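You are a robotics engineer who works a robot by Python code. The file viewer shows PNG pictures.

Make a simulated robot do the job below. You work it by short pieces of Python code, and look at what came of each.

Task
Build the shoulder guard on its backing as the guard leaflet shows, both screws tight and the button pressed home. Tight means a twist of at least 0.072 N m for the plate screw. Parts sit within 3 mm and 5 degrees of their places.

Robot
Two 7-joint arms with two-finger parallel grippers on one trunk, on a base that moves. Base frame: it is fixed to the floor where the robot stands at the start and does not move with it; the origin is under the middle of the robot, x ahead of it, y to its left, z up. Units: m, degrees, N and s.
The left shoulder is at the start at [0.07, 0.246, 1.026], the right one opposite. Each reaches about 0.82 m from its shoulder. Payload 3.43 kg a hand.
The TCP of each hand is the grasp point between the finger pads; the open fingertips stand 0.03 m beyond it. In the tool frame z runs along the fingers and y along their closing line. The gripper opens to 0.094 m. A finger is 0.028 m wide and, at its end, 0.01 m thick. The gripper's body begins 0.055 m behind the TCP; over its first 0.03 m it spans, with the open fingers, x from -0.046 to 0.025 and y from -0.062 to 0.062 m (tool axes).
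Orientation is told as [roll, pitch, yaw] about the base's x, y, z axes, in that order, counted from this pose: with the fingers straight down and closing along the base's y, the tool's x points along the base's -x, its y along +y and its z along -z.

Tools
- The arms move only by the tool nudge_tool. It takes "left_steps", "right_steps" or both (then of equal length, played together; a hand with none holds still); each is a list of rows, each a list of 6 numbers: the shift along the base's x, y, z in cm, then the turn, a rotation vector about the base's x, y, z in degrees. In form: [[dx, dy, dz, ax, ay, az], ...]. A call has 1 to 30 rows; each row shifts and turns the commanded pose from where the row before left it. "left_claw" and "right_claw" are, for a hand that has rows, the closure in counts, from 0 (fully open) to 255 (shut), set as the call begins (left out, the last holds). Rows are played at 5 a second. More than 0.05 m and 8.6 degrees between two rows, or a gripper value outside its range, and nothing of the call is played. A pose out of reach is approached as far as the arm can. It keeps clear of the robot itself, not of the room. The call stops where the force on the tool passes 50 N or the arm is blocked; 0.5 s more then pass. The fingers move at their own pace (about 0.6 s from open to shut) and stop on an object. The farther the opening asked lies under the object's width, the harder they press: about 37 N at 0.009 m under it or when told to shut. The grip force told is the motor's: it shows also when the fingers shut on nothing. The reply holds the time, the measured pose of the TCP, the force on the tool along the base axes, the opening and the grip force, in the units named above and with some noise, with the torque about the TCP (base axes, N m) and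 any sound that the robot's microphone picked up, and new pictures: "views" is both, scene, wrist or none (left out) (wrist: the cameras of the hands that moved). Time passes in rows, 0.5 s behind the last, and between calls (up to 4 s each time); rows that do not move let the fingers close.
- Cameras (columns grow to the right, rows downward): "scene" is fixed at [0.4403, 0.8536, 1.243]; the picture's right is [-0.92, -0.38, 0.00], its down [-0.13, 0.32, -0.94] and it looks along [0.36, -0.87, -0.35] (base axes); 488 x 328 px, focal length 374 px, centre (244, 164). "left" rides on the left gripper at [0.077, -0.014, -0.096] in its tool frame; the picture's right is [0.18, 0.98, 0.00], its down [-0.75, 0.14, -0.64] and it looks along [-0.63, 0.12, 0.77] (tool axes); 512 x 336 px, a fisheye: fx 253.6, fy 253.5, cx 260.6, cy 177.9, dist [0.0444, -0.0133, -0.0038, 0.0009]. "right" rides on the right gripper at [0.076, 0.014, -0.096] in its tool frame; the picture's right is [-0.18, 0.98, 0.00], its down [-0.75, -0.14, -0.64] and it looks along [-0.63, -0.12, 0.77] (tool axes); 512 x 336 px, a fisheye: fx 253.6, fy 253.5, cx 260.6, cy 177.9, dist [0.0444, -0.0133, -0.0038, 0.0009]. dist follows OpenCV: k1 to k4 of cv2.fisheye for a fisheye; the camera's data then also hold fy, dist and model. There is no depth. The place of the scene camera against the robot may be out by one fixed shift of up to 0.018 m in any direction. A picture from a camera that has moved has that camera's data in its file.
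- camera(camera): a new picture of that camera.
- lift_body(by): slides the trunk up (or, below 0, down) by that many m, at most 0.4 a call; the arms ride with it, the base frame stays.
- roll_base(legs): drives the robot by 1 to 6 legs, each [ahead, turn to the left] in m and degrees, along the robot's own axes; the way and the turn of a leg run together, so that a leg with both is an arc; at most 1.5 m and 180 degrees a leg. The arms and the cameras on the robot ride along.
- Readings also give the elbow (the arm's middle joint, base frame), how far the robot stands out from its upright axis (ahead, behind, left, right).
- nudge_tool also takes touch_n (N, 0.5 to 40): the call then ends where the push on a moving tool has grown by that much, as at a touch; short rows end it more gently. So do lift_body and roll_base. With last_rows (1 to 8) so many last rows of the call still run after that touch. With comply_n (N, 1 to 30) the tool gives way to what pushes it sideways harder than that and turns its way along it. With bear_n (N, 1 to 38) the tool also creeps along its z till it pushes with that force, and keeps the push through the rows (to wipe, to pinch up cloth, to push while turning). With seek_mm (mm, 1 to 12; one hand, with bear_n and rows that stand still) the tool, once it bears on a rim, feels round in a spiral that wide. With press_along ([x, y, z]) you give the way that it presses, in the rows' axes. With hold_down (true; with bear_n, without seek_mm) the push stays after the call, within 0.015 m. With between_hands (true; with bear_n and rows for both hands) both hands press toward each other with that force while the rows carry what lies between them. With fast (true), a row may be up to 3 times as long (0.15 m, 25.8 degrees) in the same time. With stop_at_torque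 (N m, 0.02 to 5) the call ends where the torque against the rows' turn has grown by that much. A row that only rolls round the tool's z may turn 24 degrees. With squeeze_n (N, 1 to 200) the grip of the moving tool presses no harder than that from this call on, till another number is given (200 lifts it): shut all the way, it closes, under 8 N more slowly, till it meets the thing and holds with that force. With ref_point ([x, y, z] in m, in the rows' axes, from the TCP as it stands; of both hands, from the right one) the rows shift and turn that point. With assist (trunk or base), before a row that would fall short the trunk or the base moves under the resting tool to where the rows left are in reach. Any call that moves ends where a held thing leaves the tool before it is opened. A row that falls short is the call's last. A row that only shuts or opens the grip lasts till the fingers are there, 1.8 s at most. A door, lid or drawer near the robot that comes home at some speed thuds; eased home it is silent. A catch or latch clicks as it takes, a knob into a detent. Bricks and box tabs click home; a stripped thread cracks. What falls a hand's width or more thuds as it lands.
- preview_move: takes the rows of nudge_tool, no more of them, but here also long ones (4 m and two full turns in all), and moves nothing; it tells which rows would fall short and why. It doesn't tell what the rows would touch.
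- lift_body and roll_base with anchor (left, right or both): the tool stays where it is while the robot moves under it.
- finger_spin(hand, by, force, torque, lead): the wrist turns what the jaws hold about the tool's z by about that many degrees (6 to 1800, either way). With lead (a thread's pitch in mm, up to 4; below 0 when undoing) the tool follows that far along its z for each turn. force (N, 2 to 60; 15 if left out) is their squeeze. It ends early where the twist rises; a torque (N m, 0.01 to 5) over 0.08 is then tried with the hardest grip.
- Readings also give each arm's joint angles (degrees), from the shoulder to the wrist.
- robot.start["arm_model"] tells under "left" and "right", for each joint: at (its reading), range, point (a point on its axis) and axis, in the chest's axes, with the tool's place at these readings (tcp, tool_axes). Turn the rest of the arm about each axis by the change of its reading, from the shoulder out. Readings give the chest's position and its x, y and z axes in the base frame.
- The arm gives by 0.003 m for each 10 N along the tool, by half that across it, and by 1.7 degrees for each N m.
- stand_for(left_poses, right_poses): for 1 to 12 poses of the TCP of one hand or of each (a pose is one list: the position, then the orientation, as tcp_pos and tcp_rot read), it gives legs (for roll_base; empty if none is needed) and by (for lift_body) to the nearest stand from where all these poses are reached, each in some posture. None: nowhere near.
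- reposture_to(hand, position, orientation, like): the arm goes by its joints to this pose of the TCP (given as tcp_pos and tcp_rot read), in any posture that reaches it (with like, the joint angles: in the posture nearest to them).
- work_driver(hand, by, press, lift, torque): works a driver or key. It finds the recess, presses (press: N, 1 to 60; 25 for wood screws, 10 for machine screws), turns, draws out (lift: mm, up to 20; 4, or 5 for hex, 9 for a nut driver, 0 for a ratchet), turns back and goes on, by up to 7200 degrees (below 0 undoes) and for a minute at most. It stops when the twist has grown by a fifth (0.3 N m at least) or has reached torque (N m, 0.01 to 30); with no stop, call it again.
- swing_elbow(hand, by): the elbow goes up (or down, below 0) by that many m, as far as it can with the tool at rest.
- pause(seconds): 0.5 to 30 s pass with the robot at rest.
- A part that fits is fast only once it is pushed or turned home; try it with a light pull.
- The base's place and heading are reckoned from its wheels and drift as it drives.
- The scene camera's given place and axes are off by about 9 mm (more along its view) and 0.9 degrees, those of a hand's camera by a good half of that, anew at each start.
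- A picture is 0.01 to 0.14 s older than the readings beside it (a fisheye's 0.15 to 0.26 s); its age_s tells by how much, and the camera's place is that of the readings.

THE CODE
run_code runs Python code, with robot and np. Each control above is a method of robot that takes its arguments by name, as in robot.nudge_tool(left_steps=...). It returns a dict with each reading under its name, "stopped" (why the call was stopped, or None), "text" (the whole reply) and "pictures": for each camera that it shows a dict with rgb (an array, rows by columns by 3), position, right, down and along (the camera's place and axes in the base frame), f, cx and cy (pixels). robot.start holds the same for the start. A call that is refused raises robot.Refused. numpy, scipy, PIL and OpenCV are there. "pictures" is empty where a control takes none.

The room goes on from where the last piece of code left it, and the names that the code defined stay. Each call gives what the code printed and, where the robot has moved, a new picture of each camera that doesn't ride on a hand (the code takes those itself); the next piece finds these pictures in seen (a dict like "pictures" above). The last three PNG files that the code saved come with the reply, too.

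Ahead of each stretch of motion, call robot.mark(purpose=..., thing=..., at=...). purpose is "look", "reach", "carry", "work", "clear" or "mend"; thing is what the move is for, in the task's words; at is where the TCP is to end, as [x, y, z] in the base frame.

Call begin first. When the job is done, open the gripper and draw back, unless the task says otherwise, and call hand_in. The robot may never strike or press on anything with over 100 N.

Request:
begin()

```text
The code runs in /workdir/runs/start0.
clock: 0.0
left_tcp_pos: [0.4842, 0.1564, 1.103]
left_tcp_rot: [0.0, 0.0, 0.0]
left_wrist_force: [-0.4, 0.5, 0.2]
left_ft_torque: [0.01, 0.01, 0.03]
left_opening: 0.0941
left_grasp_force: 0.0
left_joint angles: [165.5, 7.6, 22.2, 85.1, 19.0, -101.4, 52.8]
left_elbow: [0.166, 0.273, 1.298]
right_tcp_pos: [0.4434, -0.1548, 1.1008]
right_tcp_rot: [0.0, 0.0, 0.0]
right_wrist_force: [0.4, 0.5, 0.1]
right_ft_torque: [0.03, 0.0, -0.01]
right_opening: 0.094
right_grasp_force: 0.0
right_joint angles: [148.1, 35.6, 61.0, 94.8, 94.6, 119.3, -170.8]
right_elbow: [0.2169, -0.397, 1.231]
trunk travel left (down, up): [-0.606, 0.234]
robot x, y, heading: [-0.0008, -0.0009, -0.1]
stands out: [0.544, 0.272, 0.339, 0.472]
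chest position: [0.001, -0.0001, 1.0262]
chest axes: [[1.0, 0.0, -0.0001], [0.0, 1.0, 0.0], [0.0001, 0.0, 1.0]]
at 0 s; pictures: scene
```

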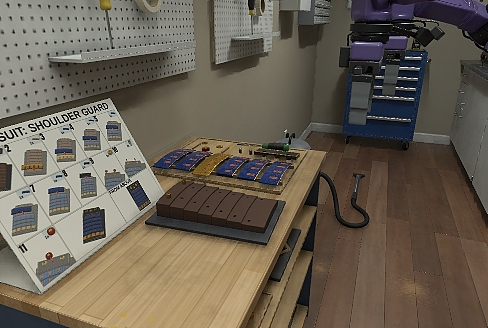

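```python
from PIL import Image
import json
print(robot.start.keys())
print(robot.start['text'])
print(robot.start['arm_model'])
def save(p,name,s=2):
    im=Image.fromarray(p['rgb']); im=im.resize((im.width*s,im.height*s),Image.LANCZOS); im.save(name)
P={}
for c in ['scene','left','right']:
    r=robot.camera(camera=c)
    p=r['pictures'][c]; P[c]=p
    print(c,{k:v for k,v in p.items() if k!='rgb'})
    save(p,c+'.png',3 if c=='scene' else 2)
```

```text
dict_keys(['stopped', 'text', 'clock', 'left_tcp_pos', 'left_tcp_rot', 'left_wrist_force', 'left_ft_torque', 'left_opening', 'left_grasp_force', 'left_joint angles', 'left_elbow', 'right_tcp_pos', 'right_tcp_rot', 'right_wrist_force', 'right_ft_torque', 'right_opening', 'right_grasp_force', 'right_joint angles', 'right_elbow', 'trunk travel left (down, up)', 'robot x, y, heading', 'stands out', 'chest position', 'chest axes', 'pictures', 'arm_model'])
clock: 0.0
left_tcp_pos: [0.4842, 0.1564, 1.103]
left_tcp_rot: [0.0, 0.0, 0.0]
left_wrist_force: [-0.4, 0.5, 0.2]
left_ft_torque: [0.01, 0.01, 0.03]
left_opening: 0.0941
left_grasp_force: 0.0
left_joint angles: [165.5, 7.6, 22.2, 85.1, 19.0, -101.4, 52.8]
left_elbow: [0.166, 0.273, 1.298]
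right_tcp_pos: [0.4434, -0.1548, 1.1008]
right_tcp_rot: [0.0, 0.0, 0.0]
right_wrist_force: [0.4, 0.5, 0.1]
right_ft_torque: [0.03, 0.0, -0.01]
right_opening: 0.094
right_grasp_force: 0.0
right_joint angles: [148.1, 35.6, 61.0, 94.8, 94.6, 119.3, -170.8]
right_elbow: [0.2169, -0.397, 1.231]
trunk travel left (down, up): [-0.606, 0.234]
robot x, y, heading: [-0.0008, -0.0009, -0.1]
stands out: [0.544, 0.272, 0.339, 0.472]
chest position: [0.001, -0.0001, 1.0262]
chest axes: [[1.0, 0.0, -0.0001], [0.0, 1.0, 0.0], [0.0001, 0.0, 1.0]]
{'left': {'at': [165.45, 7.64, 22.23, 85.14, 18.98, -101.36, 52.8], 'range': [[-66.0, 170.0], [-23.0, 147.0], [-147.0, 147.0], [2.0, 144.0], [-164.0, 164.0], [-164.0, 164.0], [-172.0, 172.0]], 'point': [[0.0699, 0.1771, 0.0001], [0.0699, 0.2463, 0.0001], [0.0915, 0.2579, 0.0834], [0.1689, 0.2737, 0.2724], [0.2731, 0.2398, 0.2903], [0.4838, 0.1573, 0.2672], [0.4838, 0.1573, 0.2122]], 'axis': [[0.0, -1.0, 0.0], [-0.968, 0.0, 0.2511], [-0.2488, -0.1329, -0.9594], [0.3354, 0.9174, -0.2141], [-0.9264, 0.3624, 0.1018], [-0.6898, -0.5237, 0.4999], [-0.0006, 0.0002, 1.0]], 'slides': [False, False, False, False, False, False, False], 'tcp': [0.4839, 0.1573, 0.0772], 'tool_axes': [[-1.0, -0.0004, -0.0006], [-0.0004, 1.0, -0.0002], [0.0006, -0.0002, -1.0]]}, 'right': {'at': [148.1, 35.58, 61.02, 94.84, 94.58, 119.3, -170.76], 'range': [[-66.0, 170.0], [-23.0, 147.0], [-147.0, 147.0], [2.0, 144.0], [-164.0, 164.0], [-164.0, 164.0], [-172.0, 172.0]], 'point': [[0.0699, -0.177, 0.0001], [0.0699, -0.2462, 0.0001], [0.1072, -0.2968, 0.0601], [0.2144, -0.3936, 0.2053], [0.2975, -0.3279, 0.2387], [0.4434, -0.1555, 0.2654], [0.4434, -0.1555, 0.2104]], 'axis': [[0.0, -1.0, 0.0], [0.8491, 0.0, -0.5283], [0.4296, -0.5819, 0.6906], [-0.5938, 0.3941, 0.7015], [0.6416,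 0.758, 0.1173], [-0.1392, 0.855, -0.4995], [0.0, 0.0008, -1.0]], 'slides': [False, False, False, False, False, False, False], 'tcp': [0.4434, -0.1554, 0.0754], 'tool_axes': [[-1.0, -0.0002, 0.0], [-0.0002, 1.0, 0.0008], [0.0, 0.0008, -1.0]]}}
scene {'position': array([0.4403, 0.8536, 1.243 ]), 'right': array([-0.9249, -0.3802,  0.    ]), 'down': array([-0.1326,  0.3227, -0.9372]), 'along': array([ 0.3563, -0.8668, -0.3489]), 'f': 374.0, 'cx': 244.0, 'cy': 164.0, 'age_s': 0.124}
left {'position': array([0.4077, 0.1423, 1.1982]), 'right': array([-1.842e-01,  9.829e-01,  2.000e-04]), 'down': array([0.7542, 0.1411, 0.6413]), 'along': array([ 0.6303,  0.1183, -0.7673]), 'f': 253.6, 'cx': 260.6, 'cy': 177.9, 'fy': 253.5, 'dist': array([ 0.0444, -0.0133, -0.0038,  0.0009]), 'model': 'fisheye', 'age_s': 0.229}
right {'position': array([ 0.3668, -0.1418,  1.1969]), 'right': array([0.1857, 0.9826, 0.001 ]), 'down': array([ 0.753 , -0.1429,  0.6424]), 'along': array([ 0.6314, -0.1185, -0.7663]), 'f': 253.6, 'cx': 260.6, 'cy': 177.9, 'fy': 253.5, 'dist': array([ 0.0444, -0.0133, -0.0038,  0.0009]), 'model': 'fisheye', 'age_s': 0.252}
at 0 s; pictures: scene.png, left.png, right.png
```

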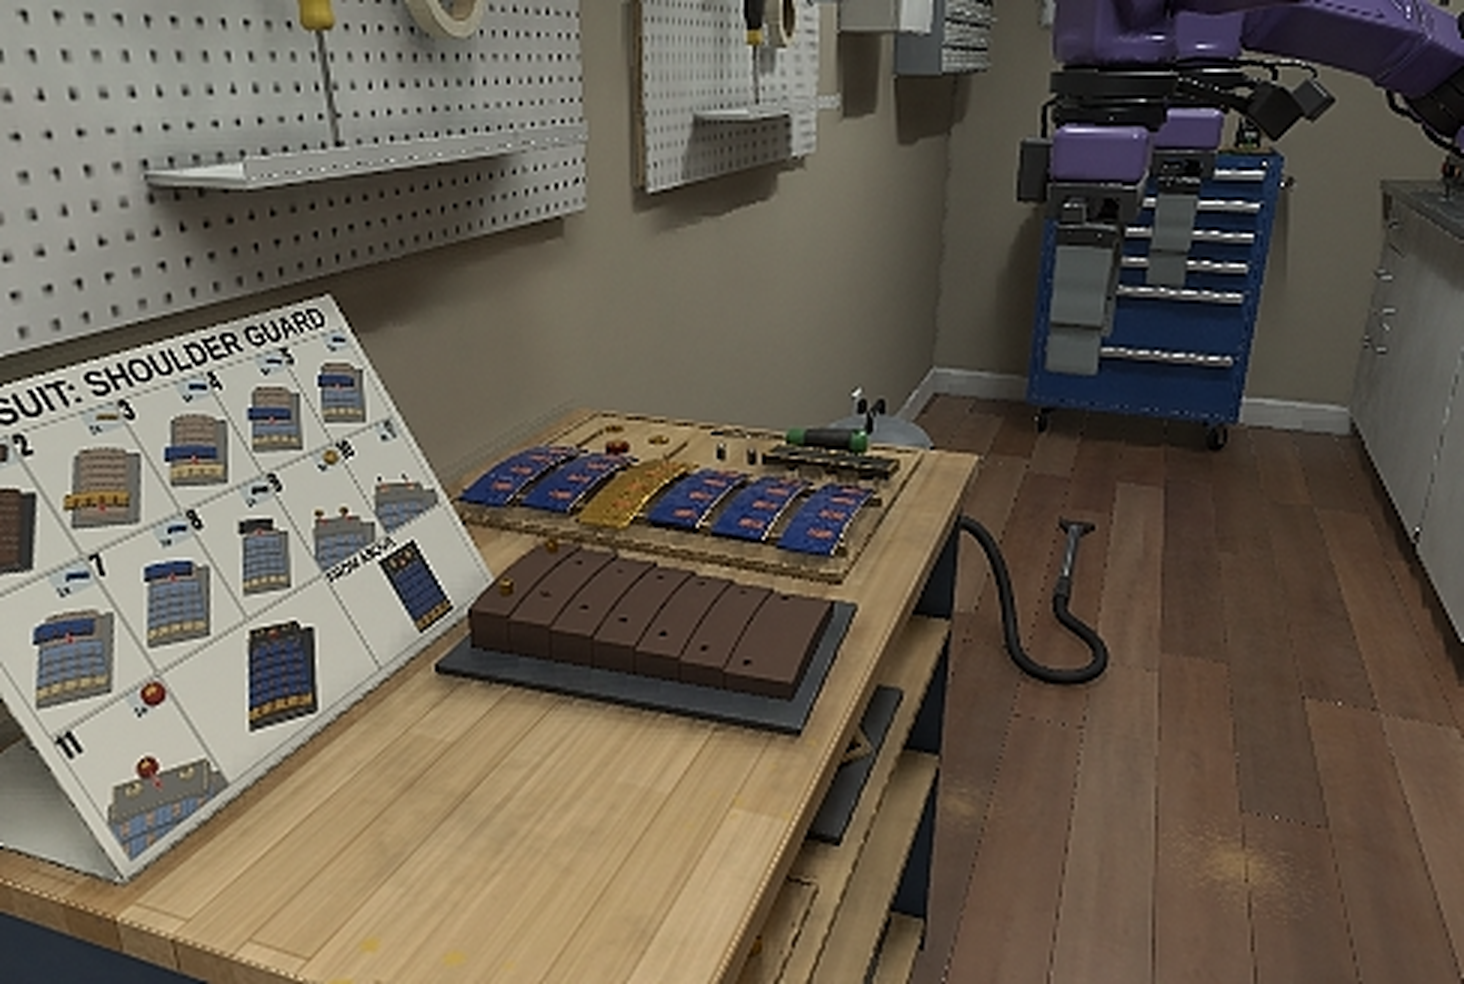

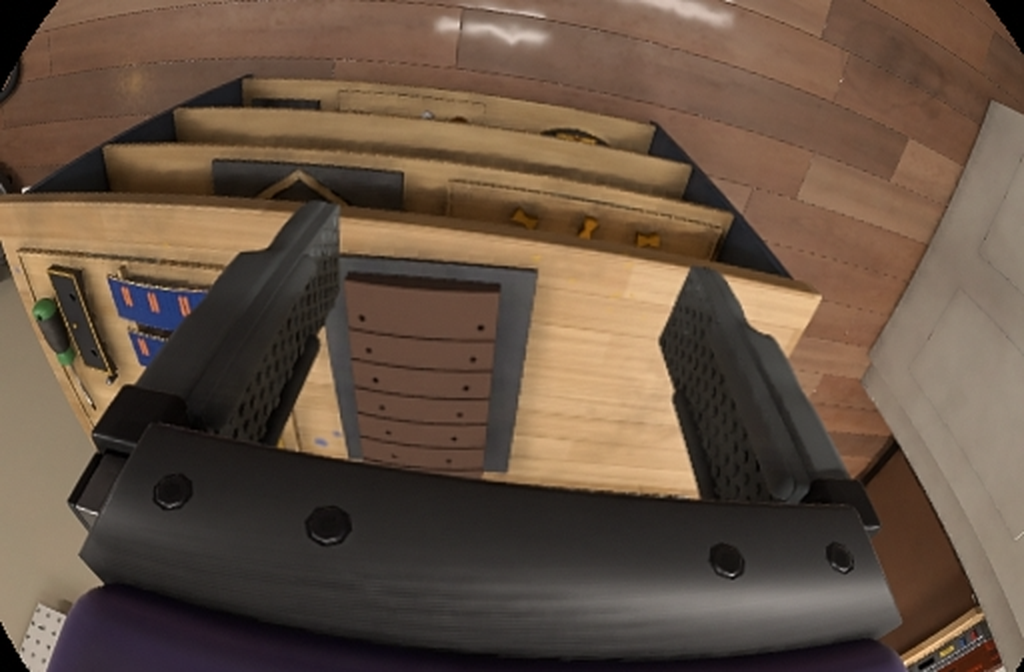

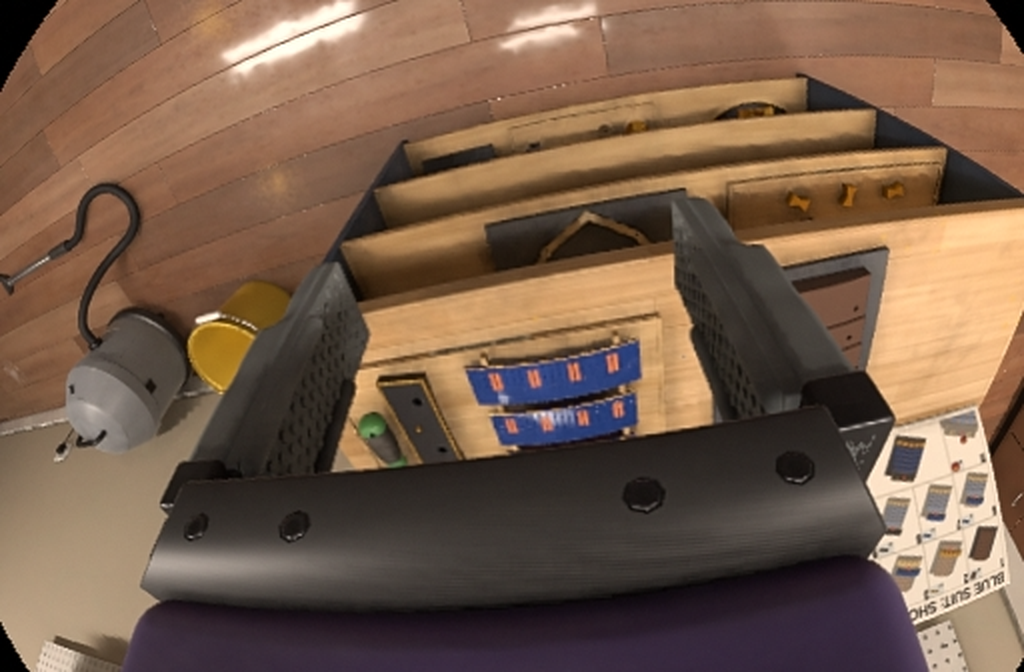

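```python
import cv2
def avg(c,n=8):
    acc=None
    for i in range(n):
        p=robot.camera(camera=c)['pictures'][c]
        acc=p['rgb'].astype(float) if acc is None else acc+p['rgb']
    p=dict(p); p['rgb']=np.clip(acc/n,0,255).round().astype(np.uint8); p['rgbf']=acc/n
    return p
def crop(p,box,s,name):
    im=Image.fromarray(p['rgb']).crop(box); im=im.resize((im.width*s,im.height*s),Image.BICUBIC); im.save(name)
def ray(p,u,v):
    if p.get('model')=='fisheye':
        x=(u-p['cx'])/p['f']; y=(v-p['cy'])/p['fy']; rd=np.hypot(x,y); th=rd; k=p['dist']
        for i in range(20):
            th=rd/(1+k[0]*th**2+k[1]*th**4+k[2]*th**6+k[3]*th**8)
        s=np.sin(th)/max(rd,1e-9)
        d=x*s*p['right']+y*s*p['down']+np.cos(th)*p['along']
    else:
        d=(u-p['cx'])/p['f']*p['right']+(v-p['cy'])/p['f']*p['down']+p['along']
    return d/np.linalg.norm(d)
def proj(p,X):
    X=np.asarray(X,float); d=X-p['position']
    x=d@p['right']; y=d@p['down']; z=d@p['along']
    if p.get('model')=='fisheye':
        r=np.hypot(x,y); th=np.arctan2(r,z); k=p['dist']
        rd=th*(1+k[0]*th**2+k[1]*th**4+k[2]*th**6+k[3]*th**8)
        s=rd/np.maximum(r,1e-12)
        return np.stack([p['cx']+p['f']*x*s,p['cy']+p['fy']*y*s],-1)
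    return np.stack([p['cx']+p['f']*x/z,p['cy']+p['f']*y/z],-1)
def onz(p,u,v,z):
    d=ray(p,u,v); return p['position']+d*(z-p['position'][2])/d[2]
def tri(obs):
    A=np.zeros((3,3)); b=np.zeros(3)
    for p,u,v in obs:
        d=ray(p,u,v); M=np.eye(3)-np.outer(d,d); A+=M; b+=M@p['position']
    X=np.linalg.solve(A,b)
    return X,[np.round(proj(p,X)-[u,v],1) for p,u,v in obs]
S0=avg('scene',12); L0=avg('left',6); R0=avg('right',6)
crop(S0,(0,90,170,300),6,'a.png')
crop(S0,(140,120,330,250),7,'b.png')
crop(R0,(420,190,512,320),8,'c.png')
```

```text
at 0 s; pictures: a.png, b.png, c.png
```

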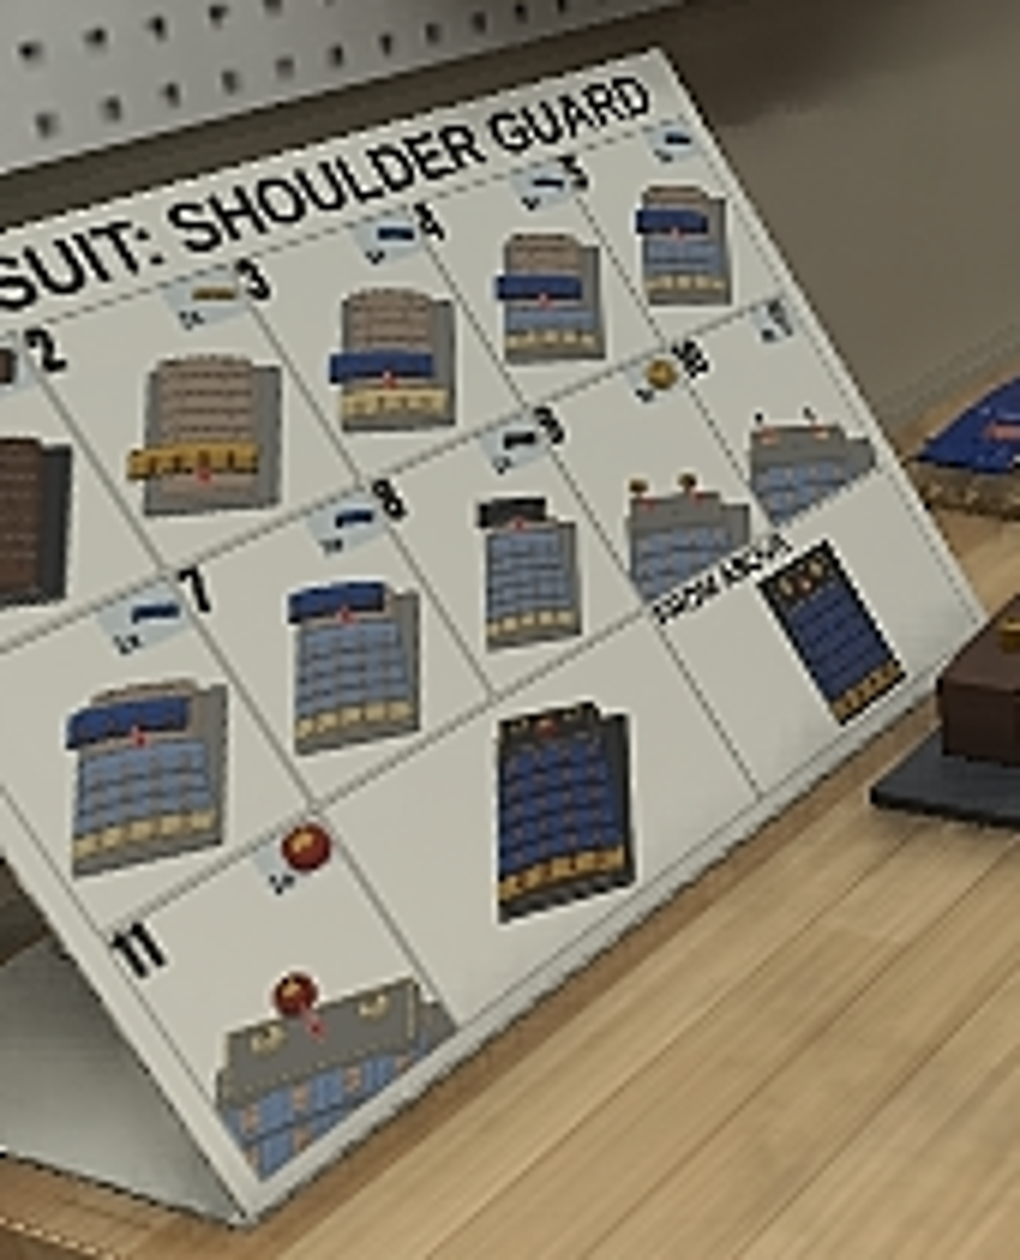

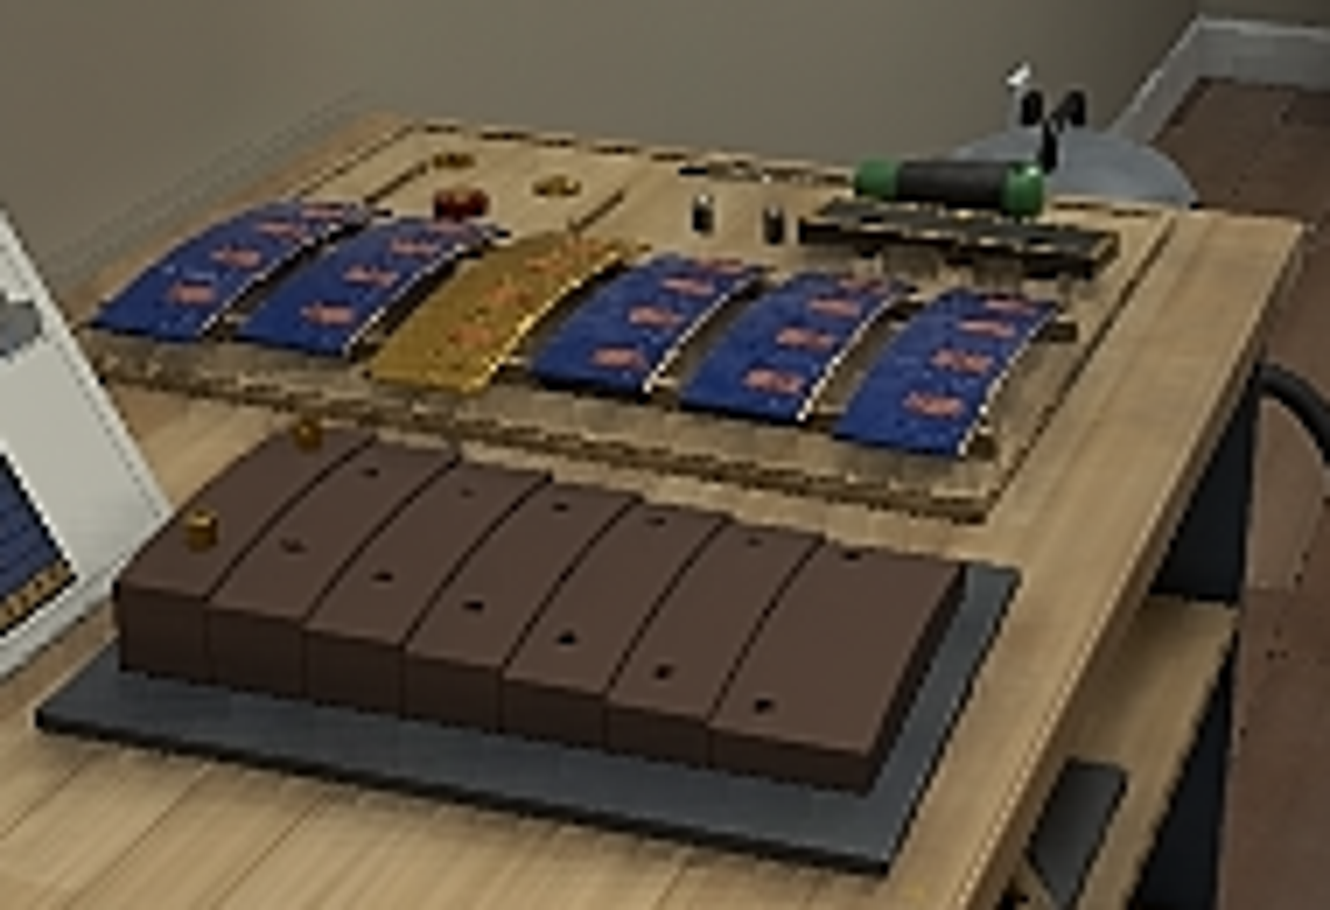

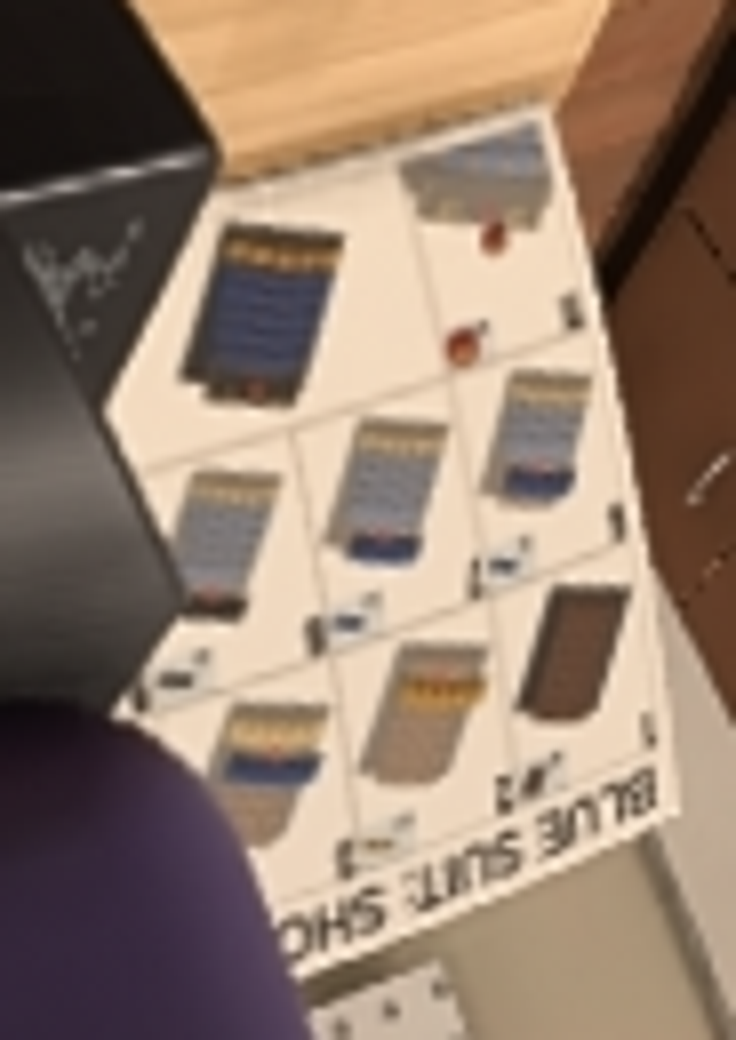

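```python
print(tri([(S0,266.9-.5,243.1-.5),(L0,268.5-.25,135-.25),(R0,443.5,124)]))
print(tri([(S0,145.3-.5,221.7-.5),(L0,254-.25,236-.25)]))
# leaflet homography
src=np.float32([[660/6,90+48/6],[985/6,90+618/6],[245/6,90+1220/6],[0,90+232/6]])
crop(L0,(150,110,290,250),7,'a.png')
crop(R0,(160,140,460,250),5,'b.png')
# rectification with known grid points (top right corner, bottom right, bottom left, grid crossing)
g=np.float32([[310/6,90+805/6],[652/6,90+615/6],[530/6,90+405/6],[168/6,90+570/6],[360/6,90+482/6]])-0.5
d=np.float32([[1,2],[3.,2],[3,1],[1,1],[2,1]])*260+np.float32([30,100])
H,_=cv2.findHomography(g,d)
Image.fromarray(cv2.warpPerspective(S0['rgb'],H,(1400,950),flags=cv2.INTER_CUBIC)).save('c.png')
```

```text
(array([0.64154839, 0.19806701, 0.79626141]), [array([7.3, 6.2]), array([-1.3,  3.1]), array([0.9, 6.6])])
(array([0.9455787 , 0.22312946, 0.80102967]), [array([2.5, 3.8]), array([-0.7,  4. ])])
at 0 s; pictures: a.png, b.png, c.png
```

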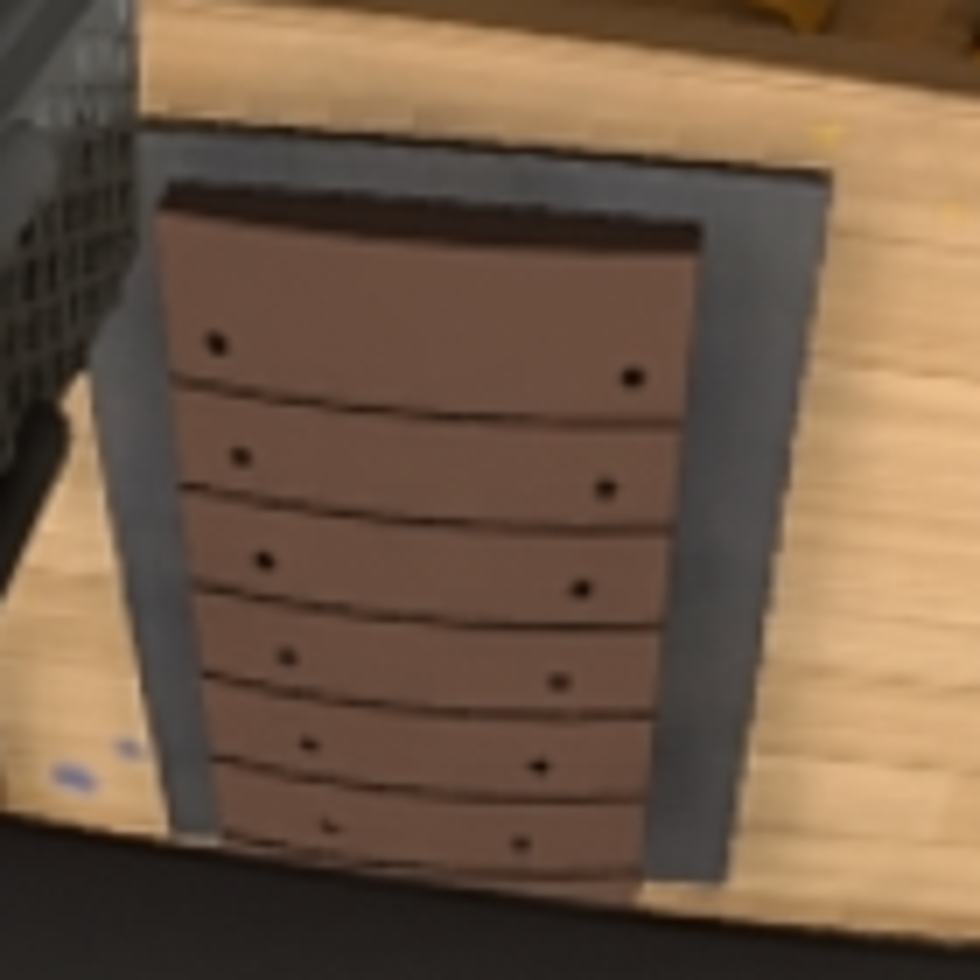

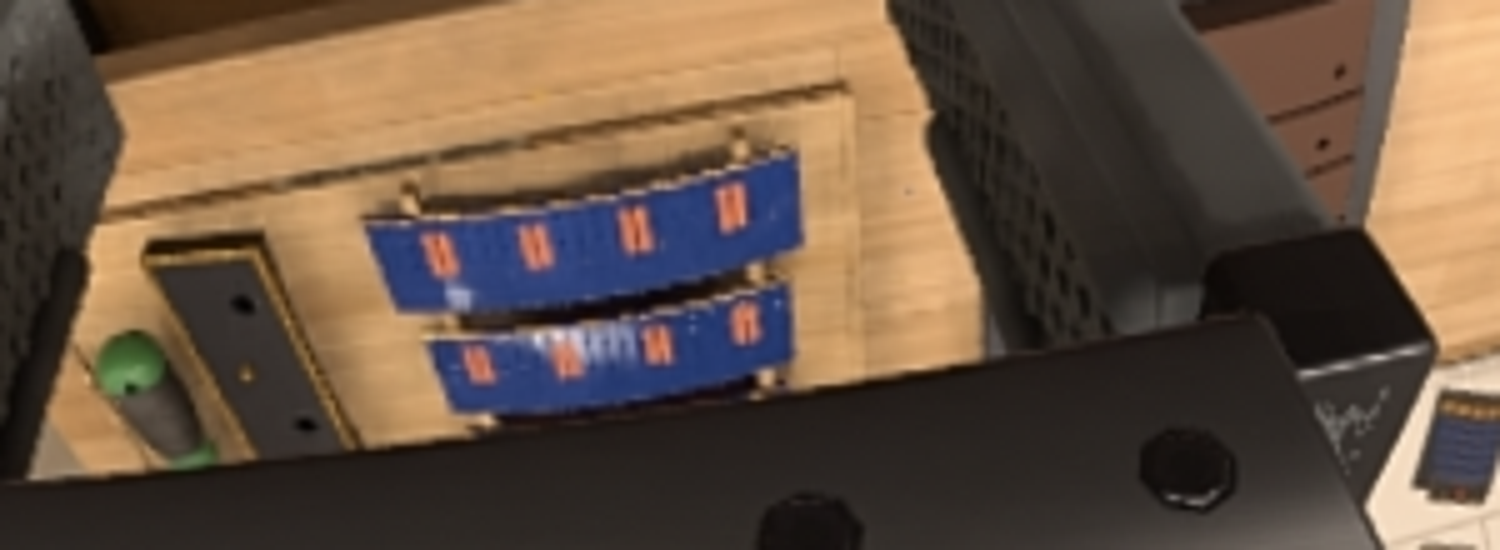

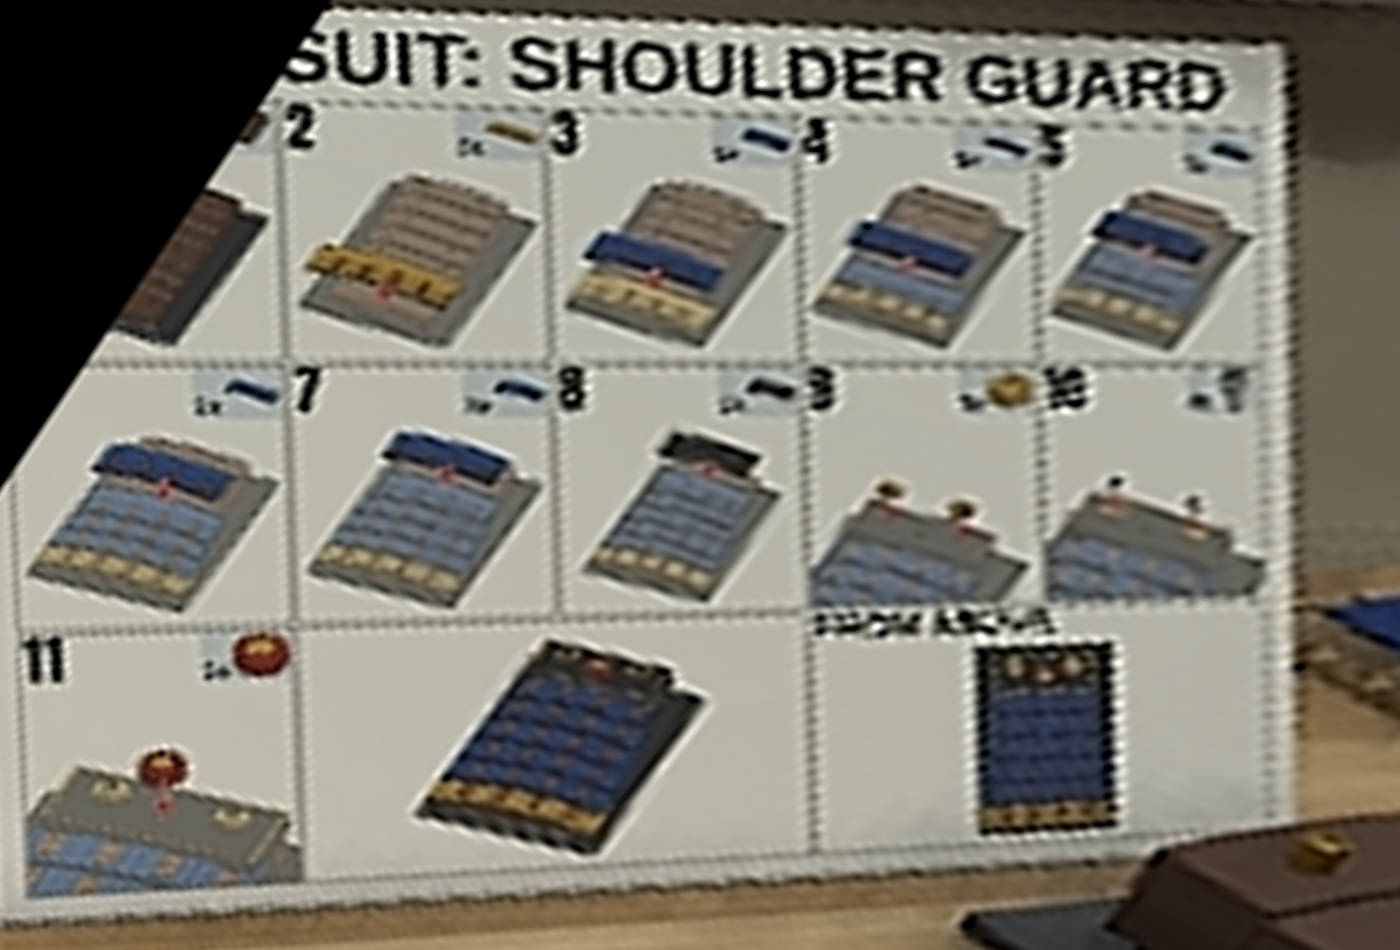

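```python
def ortho(p,z,x0,x1,y0,y1,res=0.001,name=None,grid=0.05):
    # image: up = +x, left = +y
    xs=np.arange(x1,x0,-res); ys=np.arange(y1,y0,-res)
    X,Y=np.meshgrid(xs,ys,indexing='ij')
    Z=z(X,Y) if callable(z) else np.full_like(X,z)
    uv=proj(p,np.stack([X,Y,Z],-1)).astype(np.float32)
    im=cv2.remap(p['rgb'],uv[...,0],uv[...,1],cv2.INTER_CUBIC)
    if grid:
        im=im.copy()
        for x in np.arange(np.ceil(x0/grid)*grid,x1,grid):
            r=int(round((x1-x)/res)); cv2.line(im,(0,r),(12,r),(0,255,0),1); cv2.putText(im,'%.3f'%x,(14,r+4),0,0.4,(0,255,0),1)
            for y in np.arange(np.ceil(y0/grid)*grid,y1,grid):
                c=int(round((y1-y)/res)); cv2.drawMarker(im,(c,r),(0,255,0),cv2.MARKER_CROSS,6,1)
        for y in np.arange(np.ceil(y0/grid)*grid,y1,grid):
            c=int(round((y1-y)/res)); cv2.putText(im,'%.3f'%y,(c-20,12),0,0.4,(0,255,0),1)
    if name: Image.fromarray(im).save(name)
    return im
ortho(S0,0.815,0.55,1.15,-0.6,0.35,0.0008,'a.png')
ortho(L0,0.815,0.55,1.15,-0.6,0.35,0.0008,'b.png')
ortho(R0,0.815,0.55,1.15,-0.6,0.35,0.0008,'c.png')
hl=[((217,344),(632,377)),((240,457),(606,488)),((264,560),(582,588)),((288,656),(559,682)),((309,744),(540,766)),((329,826),(520,843))]
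hs=[((851,555),(763,706)),((754,541),(662,671)),((656,521),(567,638)),((560,507),(473,606)),((466,493),(383,576)),((370,472),(292,546))]
for a,b in zip(hl,hs):
    for i in range(2):
        print(tri([(L0,150+a[i][0]/7-.5,110+a[i][1]/7-.5),(S0,140+b[i][0]/7-.5,120+b[i][1]/7-.5)]))
```

```text
(array([0.71698239, 0.04097367, 0.81957535]), [array([-1.2,  6.9]), array([3.8, 3.7])])
(array([0.7064245 , 0.15585723, 0.81969461]), [array([-1.2,  6.4]), array([3.9, 3.8])])
(array([0.75346354, 0.0478371 , 0.82181357]), [array([-1.1,  6.1]), array([3.3, 3.6])])
(array([0.7436892 , 0.15367343, 0.82332437]), [array([-1.1,  6.1]), array([3.6, 3.9])])
(array([0.78938345, 0.05552802, 0.82605546]), [array([-1.1,  6.1]), array([3.2, 3.9])])
(array([0.78007227, 0.15126174, 0.82688329]), [array([-1. ,  5.7]), array([3.3, 3.9])])
(array([0.82555267, 0.06340302, 0.8289297 ]), [array([-1. ,  5.5]), array([2.9, 3.8])])
(array([0.81740605, 0.14856781, 0.83032539]), [array([-0.9,  5.3]), array([3. , 3.9])])
(array([0.86158203, 0.07071414, 0.83183761]), [array([-0.9,  5. ]), array([2.5, 3.6])])
(array([0.85389956, 0.14635474, 0.83372153]), [array([-0.9,  4.9]), array([2.7, 3.8])])
(array([0.89782177, 0.07820478, 0.83666072]), [array([-0.9,  5. ]), array([2.5, 3.8])])
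(array([0.89217835, 0.1432113 , 0.83640514]), [array([-0.8,  4.8]), array([2.6, 3.9])])
at 0 s; pictures: a.png, b.png, c.png
```

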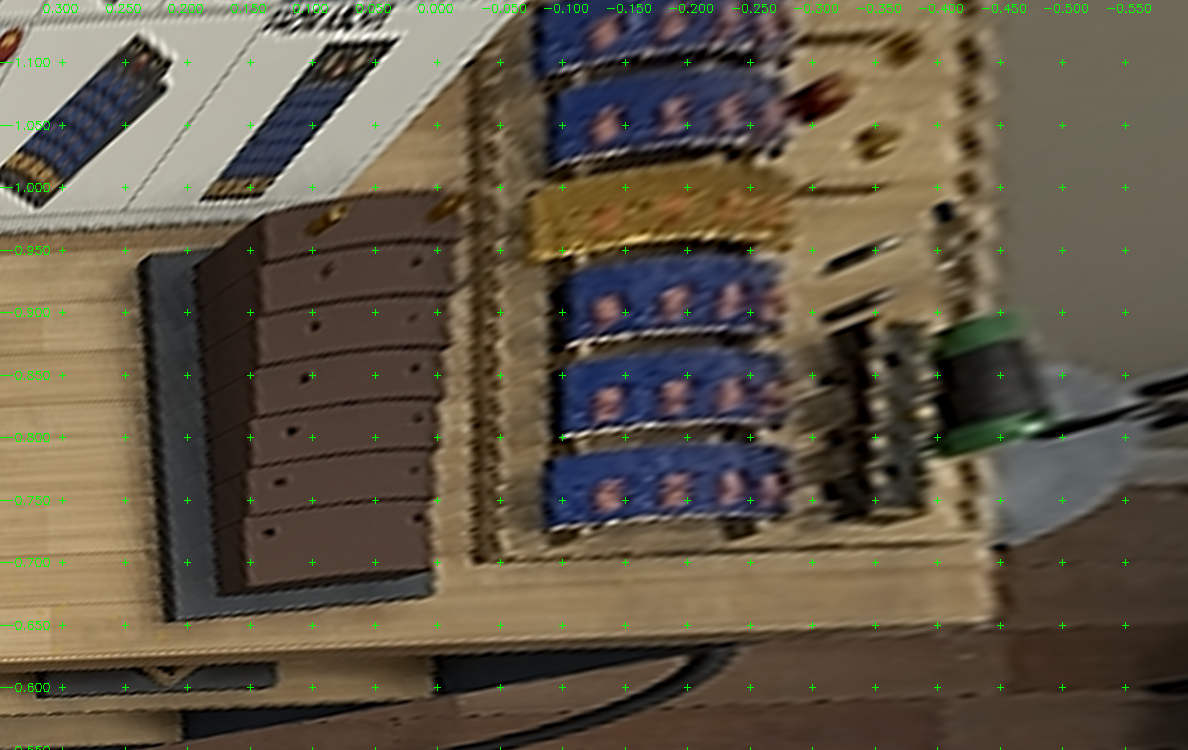

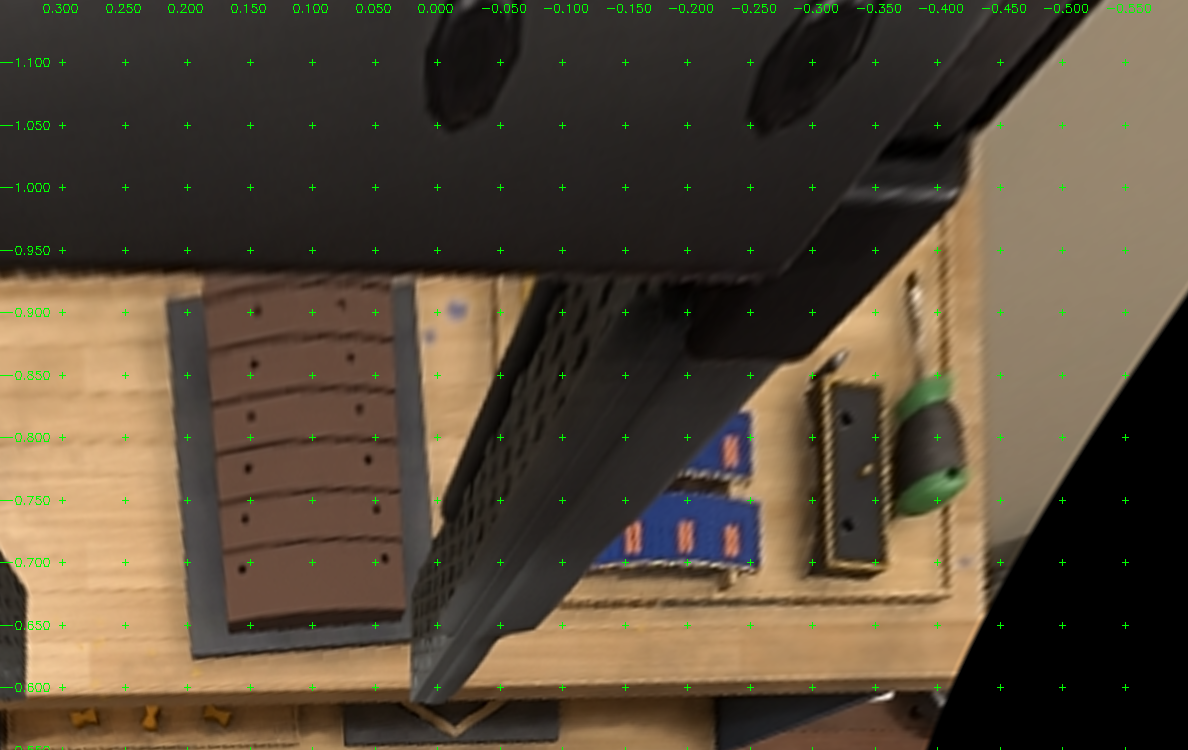

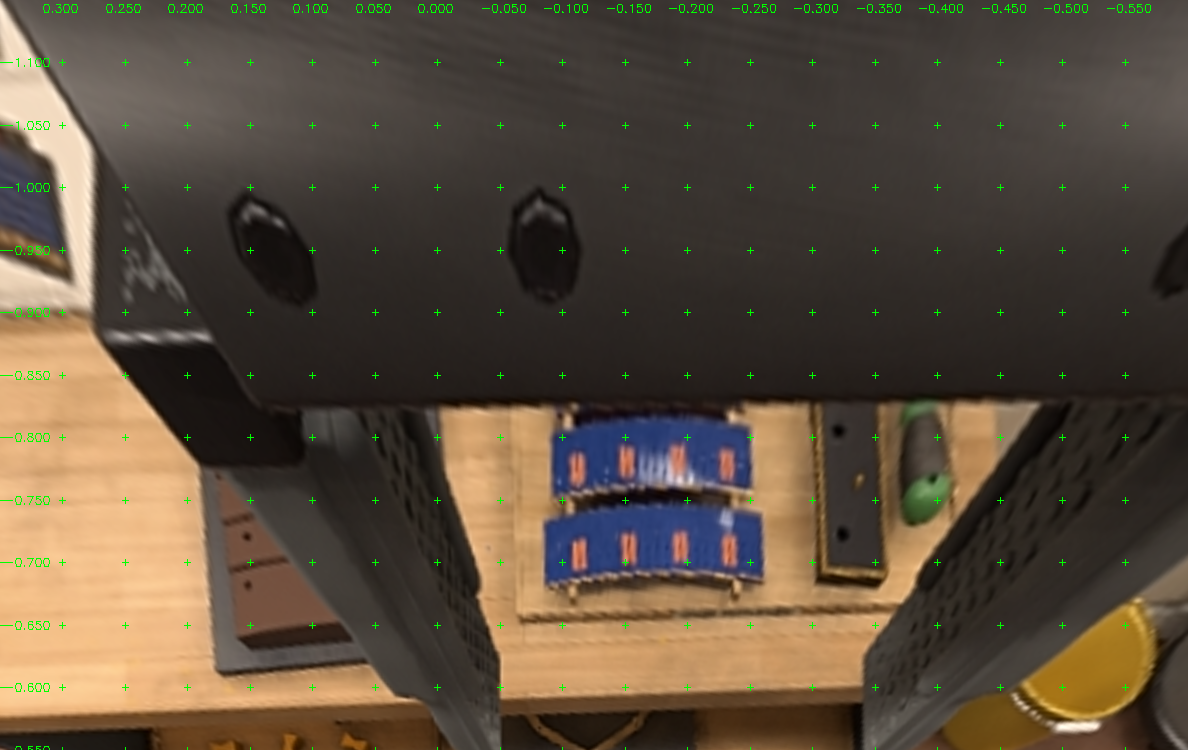

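```python
for yaw in (90,-90):
    poses=[[0.72,-0.17,0.85,0,0,yaw],[1.05,-0.17,0.85,0,0,yaw],[0.68,0.10,0.86,0,0,yaw],[0.93,0.11,0.88,0,0,yaw],[1.05,-0.34,0.84,0,0,yaw]]
    print(yaw,robot.stand_for(right_poses=poses)['text'])
    print(yaw,robot.stand_for(right_poses=poses[:4])['text'])
    print(yaw,'L',robot.stand_for(left_poses=poses[:4])['text'])
# calibrate scene roughly against left cam
for nm,(u,v) in dict(l1=(960,370),l2=(810,350),l3=(660,320),gold=(510,295),l5=(375,275),l6=(238,258),btn=(461,207),w1=(556,186),w2=(453,160),s1=(772,240),s2=(702,230),trayfar=(400,125),traynear=(1175,213)).items():
    print(nm,[onz(S0,140+u/7-.5+3,120+v/7-.5+3.8,z).round(3) for z in (0.80,0.815,0.83)])
```

```text
90 legs: [[0.0, -14.0], [0.3092, 0.0], [0.0, 74.0]]
by: 0.2
90 legs: [[0.0, 14.0], [0.3092, 0.0], [0.0, 16.0]]
by: 0.1
90 L legs: [[0.0, -36.9], [0.375, 0.0], [0.0, 6.9]]
by: 0.1
-90 legs: [[0.0, -14.0], [0.3092, 0.0], [0.0, 74.0]]
by: 0.2
-90 legs: [[0.0, 14.0], [0.3092, 0.0], [0.0, 16.0]]
by: 0.1
-90 L legs: [[0.0, -36.9], [0.375, 0.0], [0.0, 6.9]]
by: 0.1
l1 [array([ 0.748, -0.189,  0.8  ]), array([ 0.738, -0.153,  0.815]), array([ 0.728, -0.118,  0.83 ])]
l2 [array([ 0.819, -0.186,  0.8  ]), array([ 0.806, -0.151,  0.815]), array([ 0.793, -0.115,  0.83 ])]
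l3 [array([ 0.897, -0.194,  0.8  ]), array([ 0.881, -0.159,  0.815]), array([ 0.866, -0.123,  0.83 ])]
gold [array([ 0.976, -0.198,  0.8  ]), array([ 0.958, -0.162,  0.815]), array([ 0.94 , -0.126,  0.83 ])]
l5 [array([ 1.05 , -0.197,  0.8  ]), array([ 1.029, -0.162,  0.815]), array([ 1.009, -0.126,  0.83 ])]
l6 [array([ 1.125, -0.193,  0.8  ]), array([ 1.102, -0.158,  0.815]), array([ 1.079, -0.122,  0.83 ])]
btn [array([ 1.059, -0.306,  0.8  ]), array([ 1.038, -0.267,  0.815]), array([ 1.017, -0.227,  0.83 ])]
w1 [array([ 1.028, -0.357,  0.8  ]), array([ 1.008, -0.316,  0.815]), array([ 0.988, -0.275,  0.83 ])]
w2 [array([ 1.101, -0.377,  0.8  ]), array([ 1.079, -0.335,  0.815]), array([ 1.056, -0.293,  0.83 ])]
s1 [array([ 0.889, -0.319,  0.8  ]), array([ 0.873, -0.28 ,  0.815]), array([ 0.858, -0.24 ,  0.83 ])]
s2 [array([ 0.927, -0.32 ,  0.8  ]), array([ 0.911, -0.28 ,  0.815]), array([ 0.894, -0.241,  0.83 ])]
trayfar [array([ 1.16 , -0.424,  0.8  ]), array([ 1.136, -0.381,  0.815]), array([ 1.112, -0.338,  0.83 ])]
traynear [array([ 0.709, -0.439,  0.8  ]), array([ 0.7  , -0.395,  0.815]), array([ 0.691, -0.352,  0.83 ])]
at 0 s; pictures: scene
```

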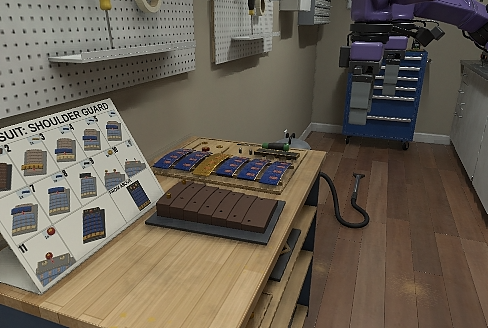

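```python
from scipy.spatial.transform import Rotation as Rot
R00=np.diag([-1.,1,-1])
def rpy2R(rpy): return Rot.from_euler('xyz',rpy,degrees=True).as_matrix()@R00
def R2rpy(R): return Rot.from_matrix(R@R00.T).as_euler('xyz',degrees=True)
def Rz(a): return Rot.from_euler('z',a,degrees=True).as_matrix()
def Ry(a): return Rot.from_euler('y',a,degrees=True).as_matrix()
def Rx(a): return Rot.from_euler('x',a,degrees=True).as_matrix()
def rows_between(p0,R0,p1,R1):
    return list((np.array(p1)-p0)*100)+list(Rot.from_matrix(R1@R0.T).as_rotvec(degrees=True))
def test_stand(st,lift,poses,hand='right'):
    p0=np.array(robot.start[hand+'_tcp_pos']); Rr=rpy2R(robot.start[hand+'_tcp_rot'])
    rows=[]
    for q in poses:
        p1=Rz(-st[2])@(np.array(q[:3])-[st[0],st[1],lift]); R1=Rz(-st[2])@rpy2R(q[3:])
        rows.append([float(v) for v in rows_between(p0,Rr,p1,R1)]); p0,Rr=p1,R1
    return robot.preview_move(**{hand+'_steps':rows})['text']
for st,lift in [((0.30,-0.075,45),0.1),((0.30,-0.075,45),0.2),((0.30,-0.075,60),0.15),((0.30,-0.1,35),0.1)]:
  for yaw in (90,-90):
    poses=[[0.8,-0.1,0.95,0,0,yaw/2],[0.95,-0.17,0.85,0,0,yaw],[0.68,0.10,0.86,0,0,yaw],[0.72,-0.17,0.85,0,0,yaw],[0.8,0.10,0.87,0,0,yaw],[1.09,-0.17,0.85,0,0,yaw],[0.93,0.11,0.88,0,0,yaw],[1.09,-0.36,0.83,0,0,yaw]]
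    print(st,lift,yaw,test_stand(st,lift,poses)); print()
```

```text
(0.3, -0.075, 45) 0.1 90 right hand would fall short: row 1, 2, 3, 4, 5, 6, 7, 8 (row 1: joint 1, 7 at its end (1 is at the shoulder); short by 0.086 m and 0.0 degrees; another posture of the arm reaches the last pose; with assist the robot looks for a place from which the rows are in reach)

(0.3, -0.075, 45) 0.1 -90 right hand would fall short: row 4, 5 (row 4: joint 4 at its end (1 is at the shoulder); short by 0.131 m and 0.0 degrees; another posture of the arm reaches the last pose; with assist the robot looks for a place from which the rows are in reach)

(0.3, -0.075, 45) 0.2 90 right hand would fall short: row 2, 3, 4, 5, 6, 7, 8 (row 2: joint 7 at its end (1 is at the shoulder); short by 0.188 m and 45.0 degrees; another posture of the arm reaches the last pose; with assist the robot looks for a place from which the rows are in reach)

(0.3, -0.075, 45) 0.2 -90 every row is in reach

(0.3, -0.075, 60) 0.15 90 right hand would fall short: row 1, 2, 3, 4, 5, 6, 7, 8 (row 1: joint 4, 7 at its end (1 is at the shoulder); short by 0.119 m and 4.0 degrees; another posture of the arm reaches the last pose; with assist the robot looks for a place from which the rows are in reach)

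(0.3, -0.075, 60) 0.15 -90 right hand would fall short: row 1, 4, 5 (row 1: joint 4 at its end (1 is at the shoulder); short by 0.121 m and 27.0 degrees; another posture of the arm reaches the last pose; with assist the robot looks for a place from which the rows are in reach)

(0.3, -0.1, 35) 0.1 90 right hand would fall short: row 2, 3, 4, 5, 6, 7, 8 (row 2: joint 7 at its end (1 is at the shoulder); short by 0.18 m and 42.0 degrees; another posture of the arm reaches the last pose; with assist the robot looks for a place from which the rows are in reach)

(0.3, -0.1, 35) 0.1 -90 every row is in reach
at 0 s; pictures: scene
```

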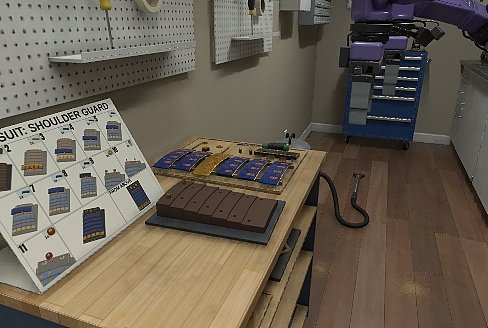

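```python
def legs2pose(legs,st=(0,0,0)):
    x,y,h=st
    for s,t in legs:
        h0=np.radians(h); tt=np.radians(t)
        if abs(tt)<1e-6: x+=s*np.cos(h0); y+=s*np.sin(h0)
        else: x+=s/tt*(np.sin(h0+tt)-np.sin(h0)); y+=-s/tt*(np.cos(h0+tt)-np.cos(h0))
        h+=t
    return np.round([x,y,h],3)
for X in (1.0,1.05,1.1,1.14,1.18,1.22,1.3,1.4):
    r=robot.stand_for(right_poses=[[X,-0.17,0.85,0,0,-90]])
    print(X,r['text'].replace('\n',' '), legs2pose(r['legs']) if r.get('legs') else None)
crop(S0,(30,0,340,130),5,'a.png')
# table front edge from the hand cameras
for u,v in [(10,103),(100,103),(200,110),(300,127),(405,147)]: print('L',onz(L0,u,v,0.79).round(3))
for u,v in [(185,156),(260,135),(330,121),(420,110),(505,105)]: print('R',onz(R0,u,v,0.79).round(3))
```

```text
1.0 legs: [[0.3, 0.0], [0.0, 30.0]] by: 0.0 [ 0.3  0.  30. ]
1.05 legs: [[0.0, -14.0], [0.3092, 0.0], [0.0, 74.0]] by: 0.0 [ 0.3   -0.075 60.   ]
1.1 legs: [[0.0, -14.0], [0.3092, 0.0], [0.0, 74.0]] by: 0.0 [ 0.3   -0.075 60.   ]
1.14 legs: [[0.0, -14.0], [0.3092, 0.0], [0.0, 74.0]] by: 0.0 [ 0.3   -0.075 60.   ]
1.18 legs: None by: None None
1.22 legs: None by: None None
1.3 legs: None by: None None
1.4 legs: None by: None None
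L [ 0.627 -0.407  0.79 ]
L [ 0.616 -0.13   0.79 ]
L [0.609 0.071 0.79 ]
L [0.611 0.254 0.79 ]
L [0.604 0.487 0.79 ]
R [ 0.618 -0.343  0.79 ]
R [ 0.6   -0.187  0.79 ]
R [ 0.593 -0.056  0.79 ]
R [0.591 0.13  0.79 ]
R [0.593 0.384 0.79 ]
at 0 s; pictures: scene, a.png
```

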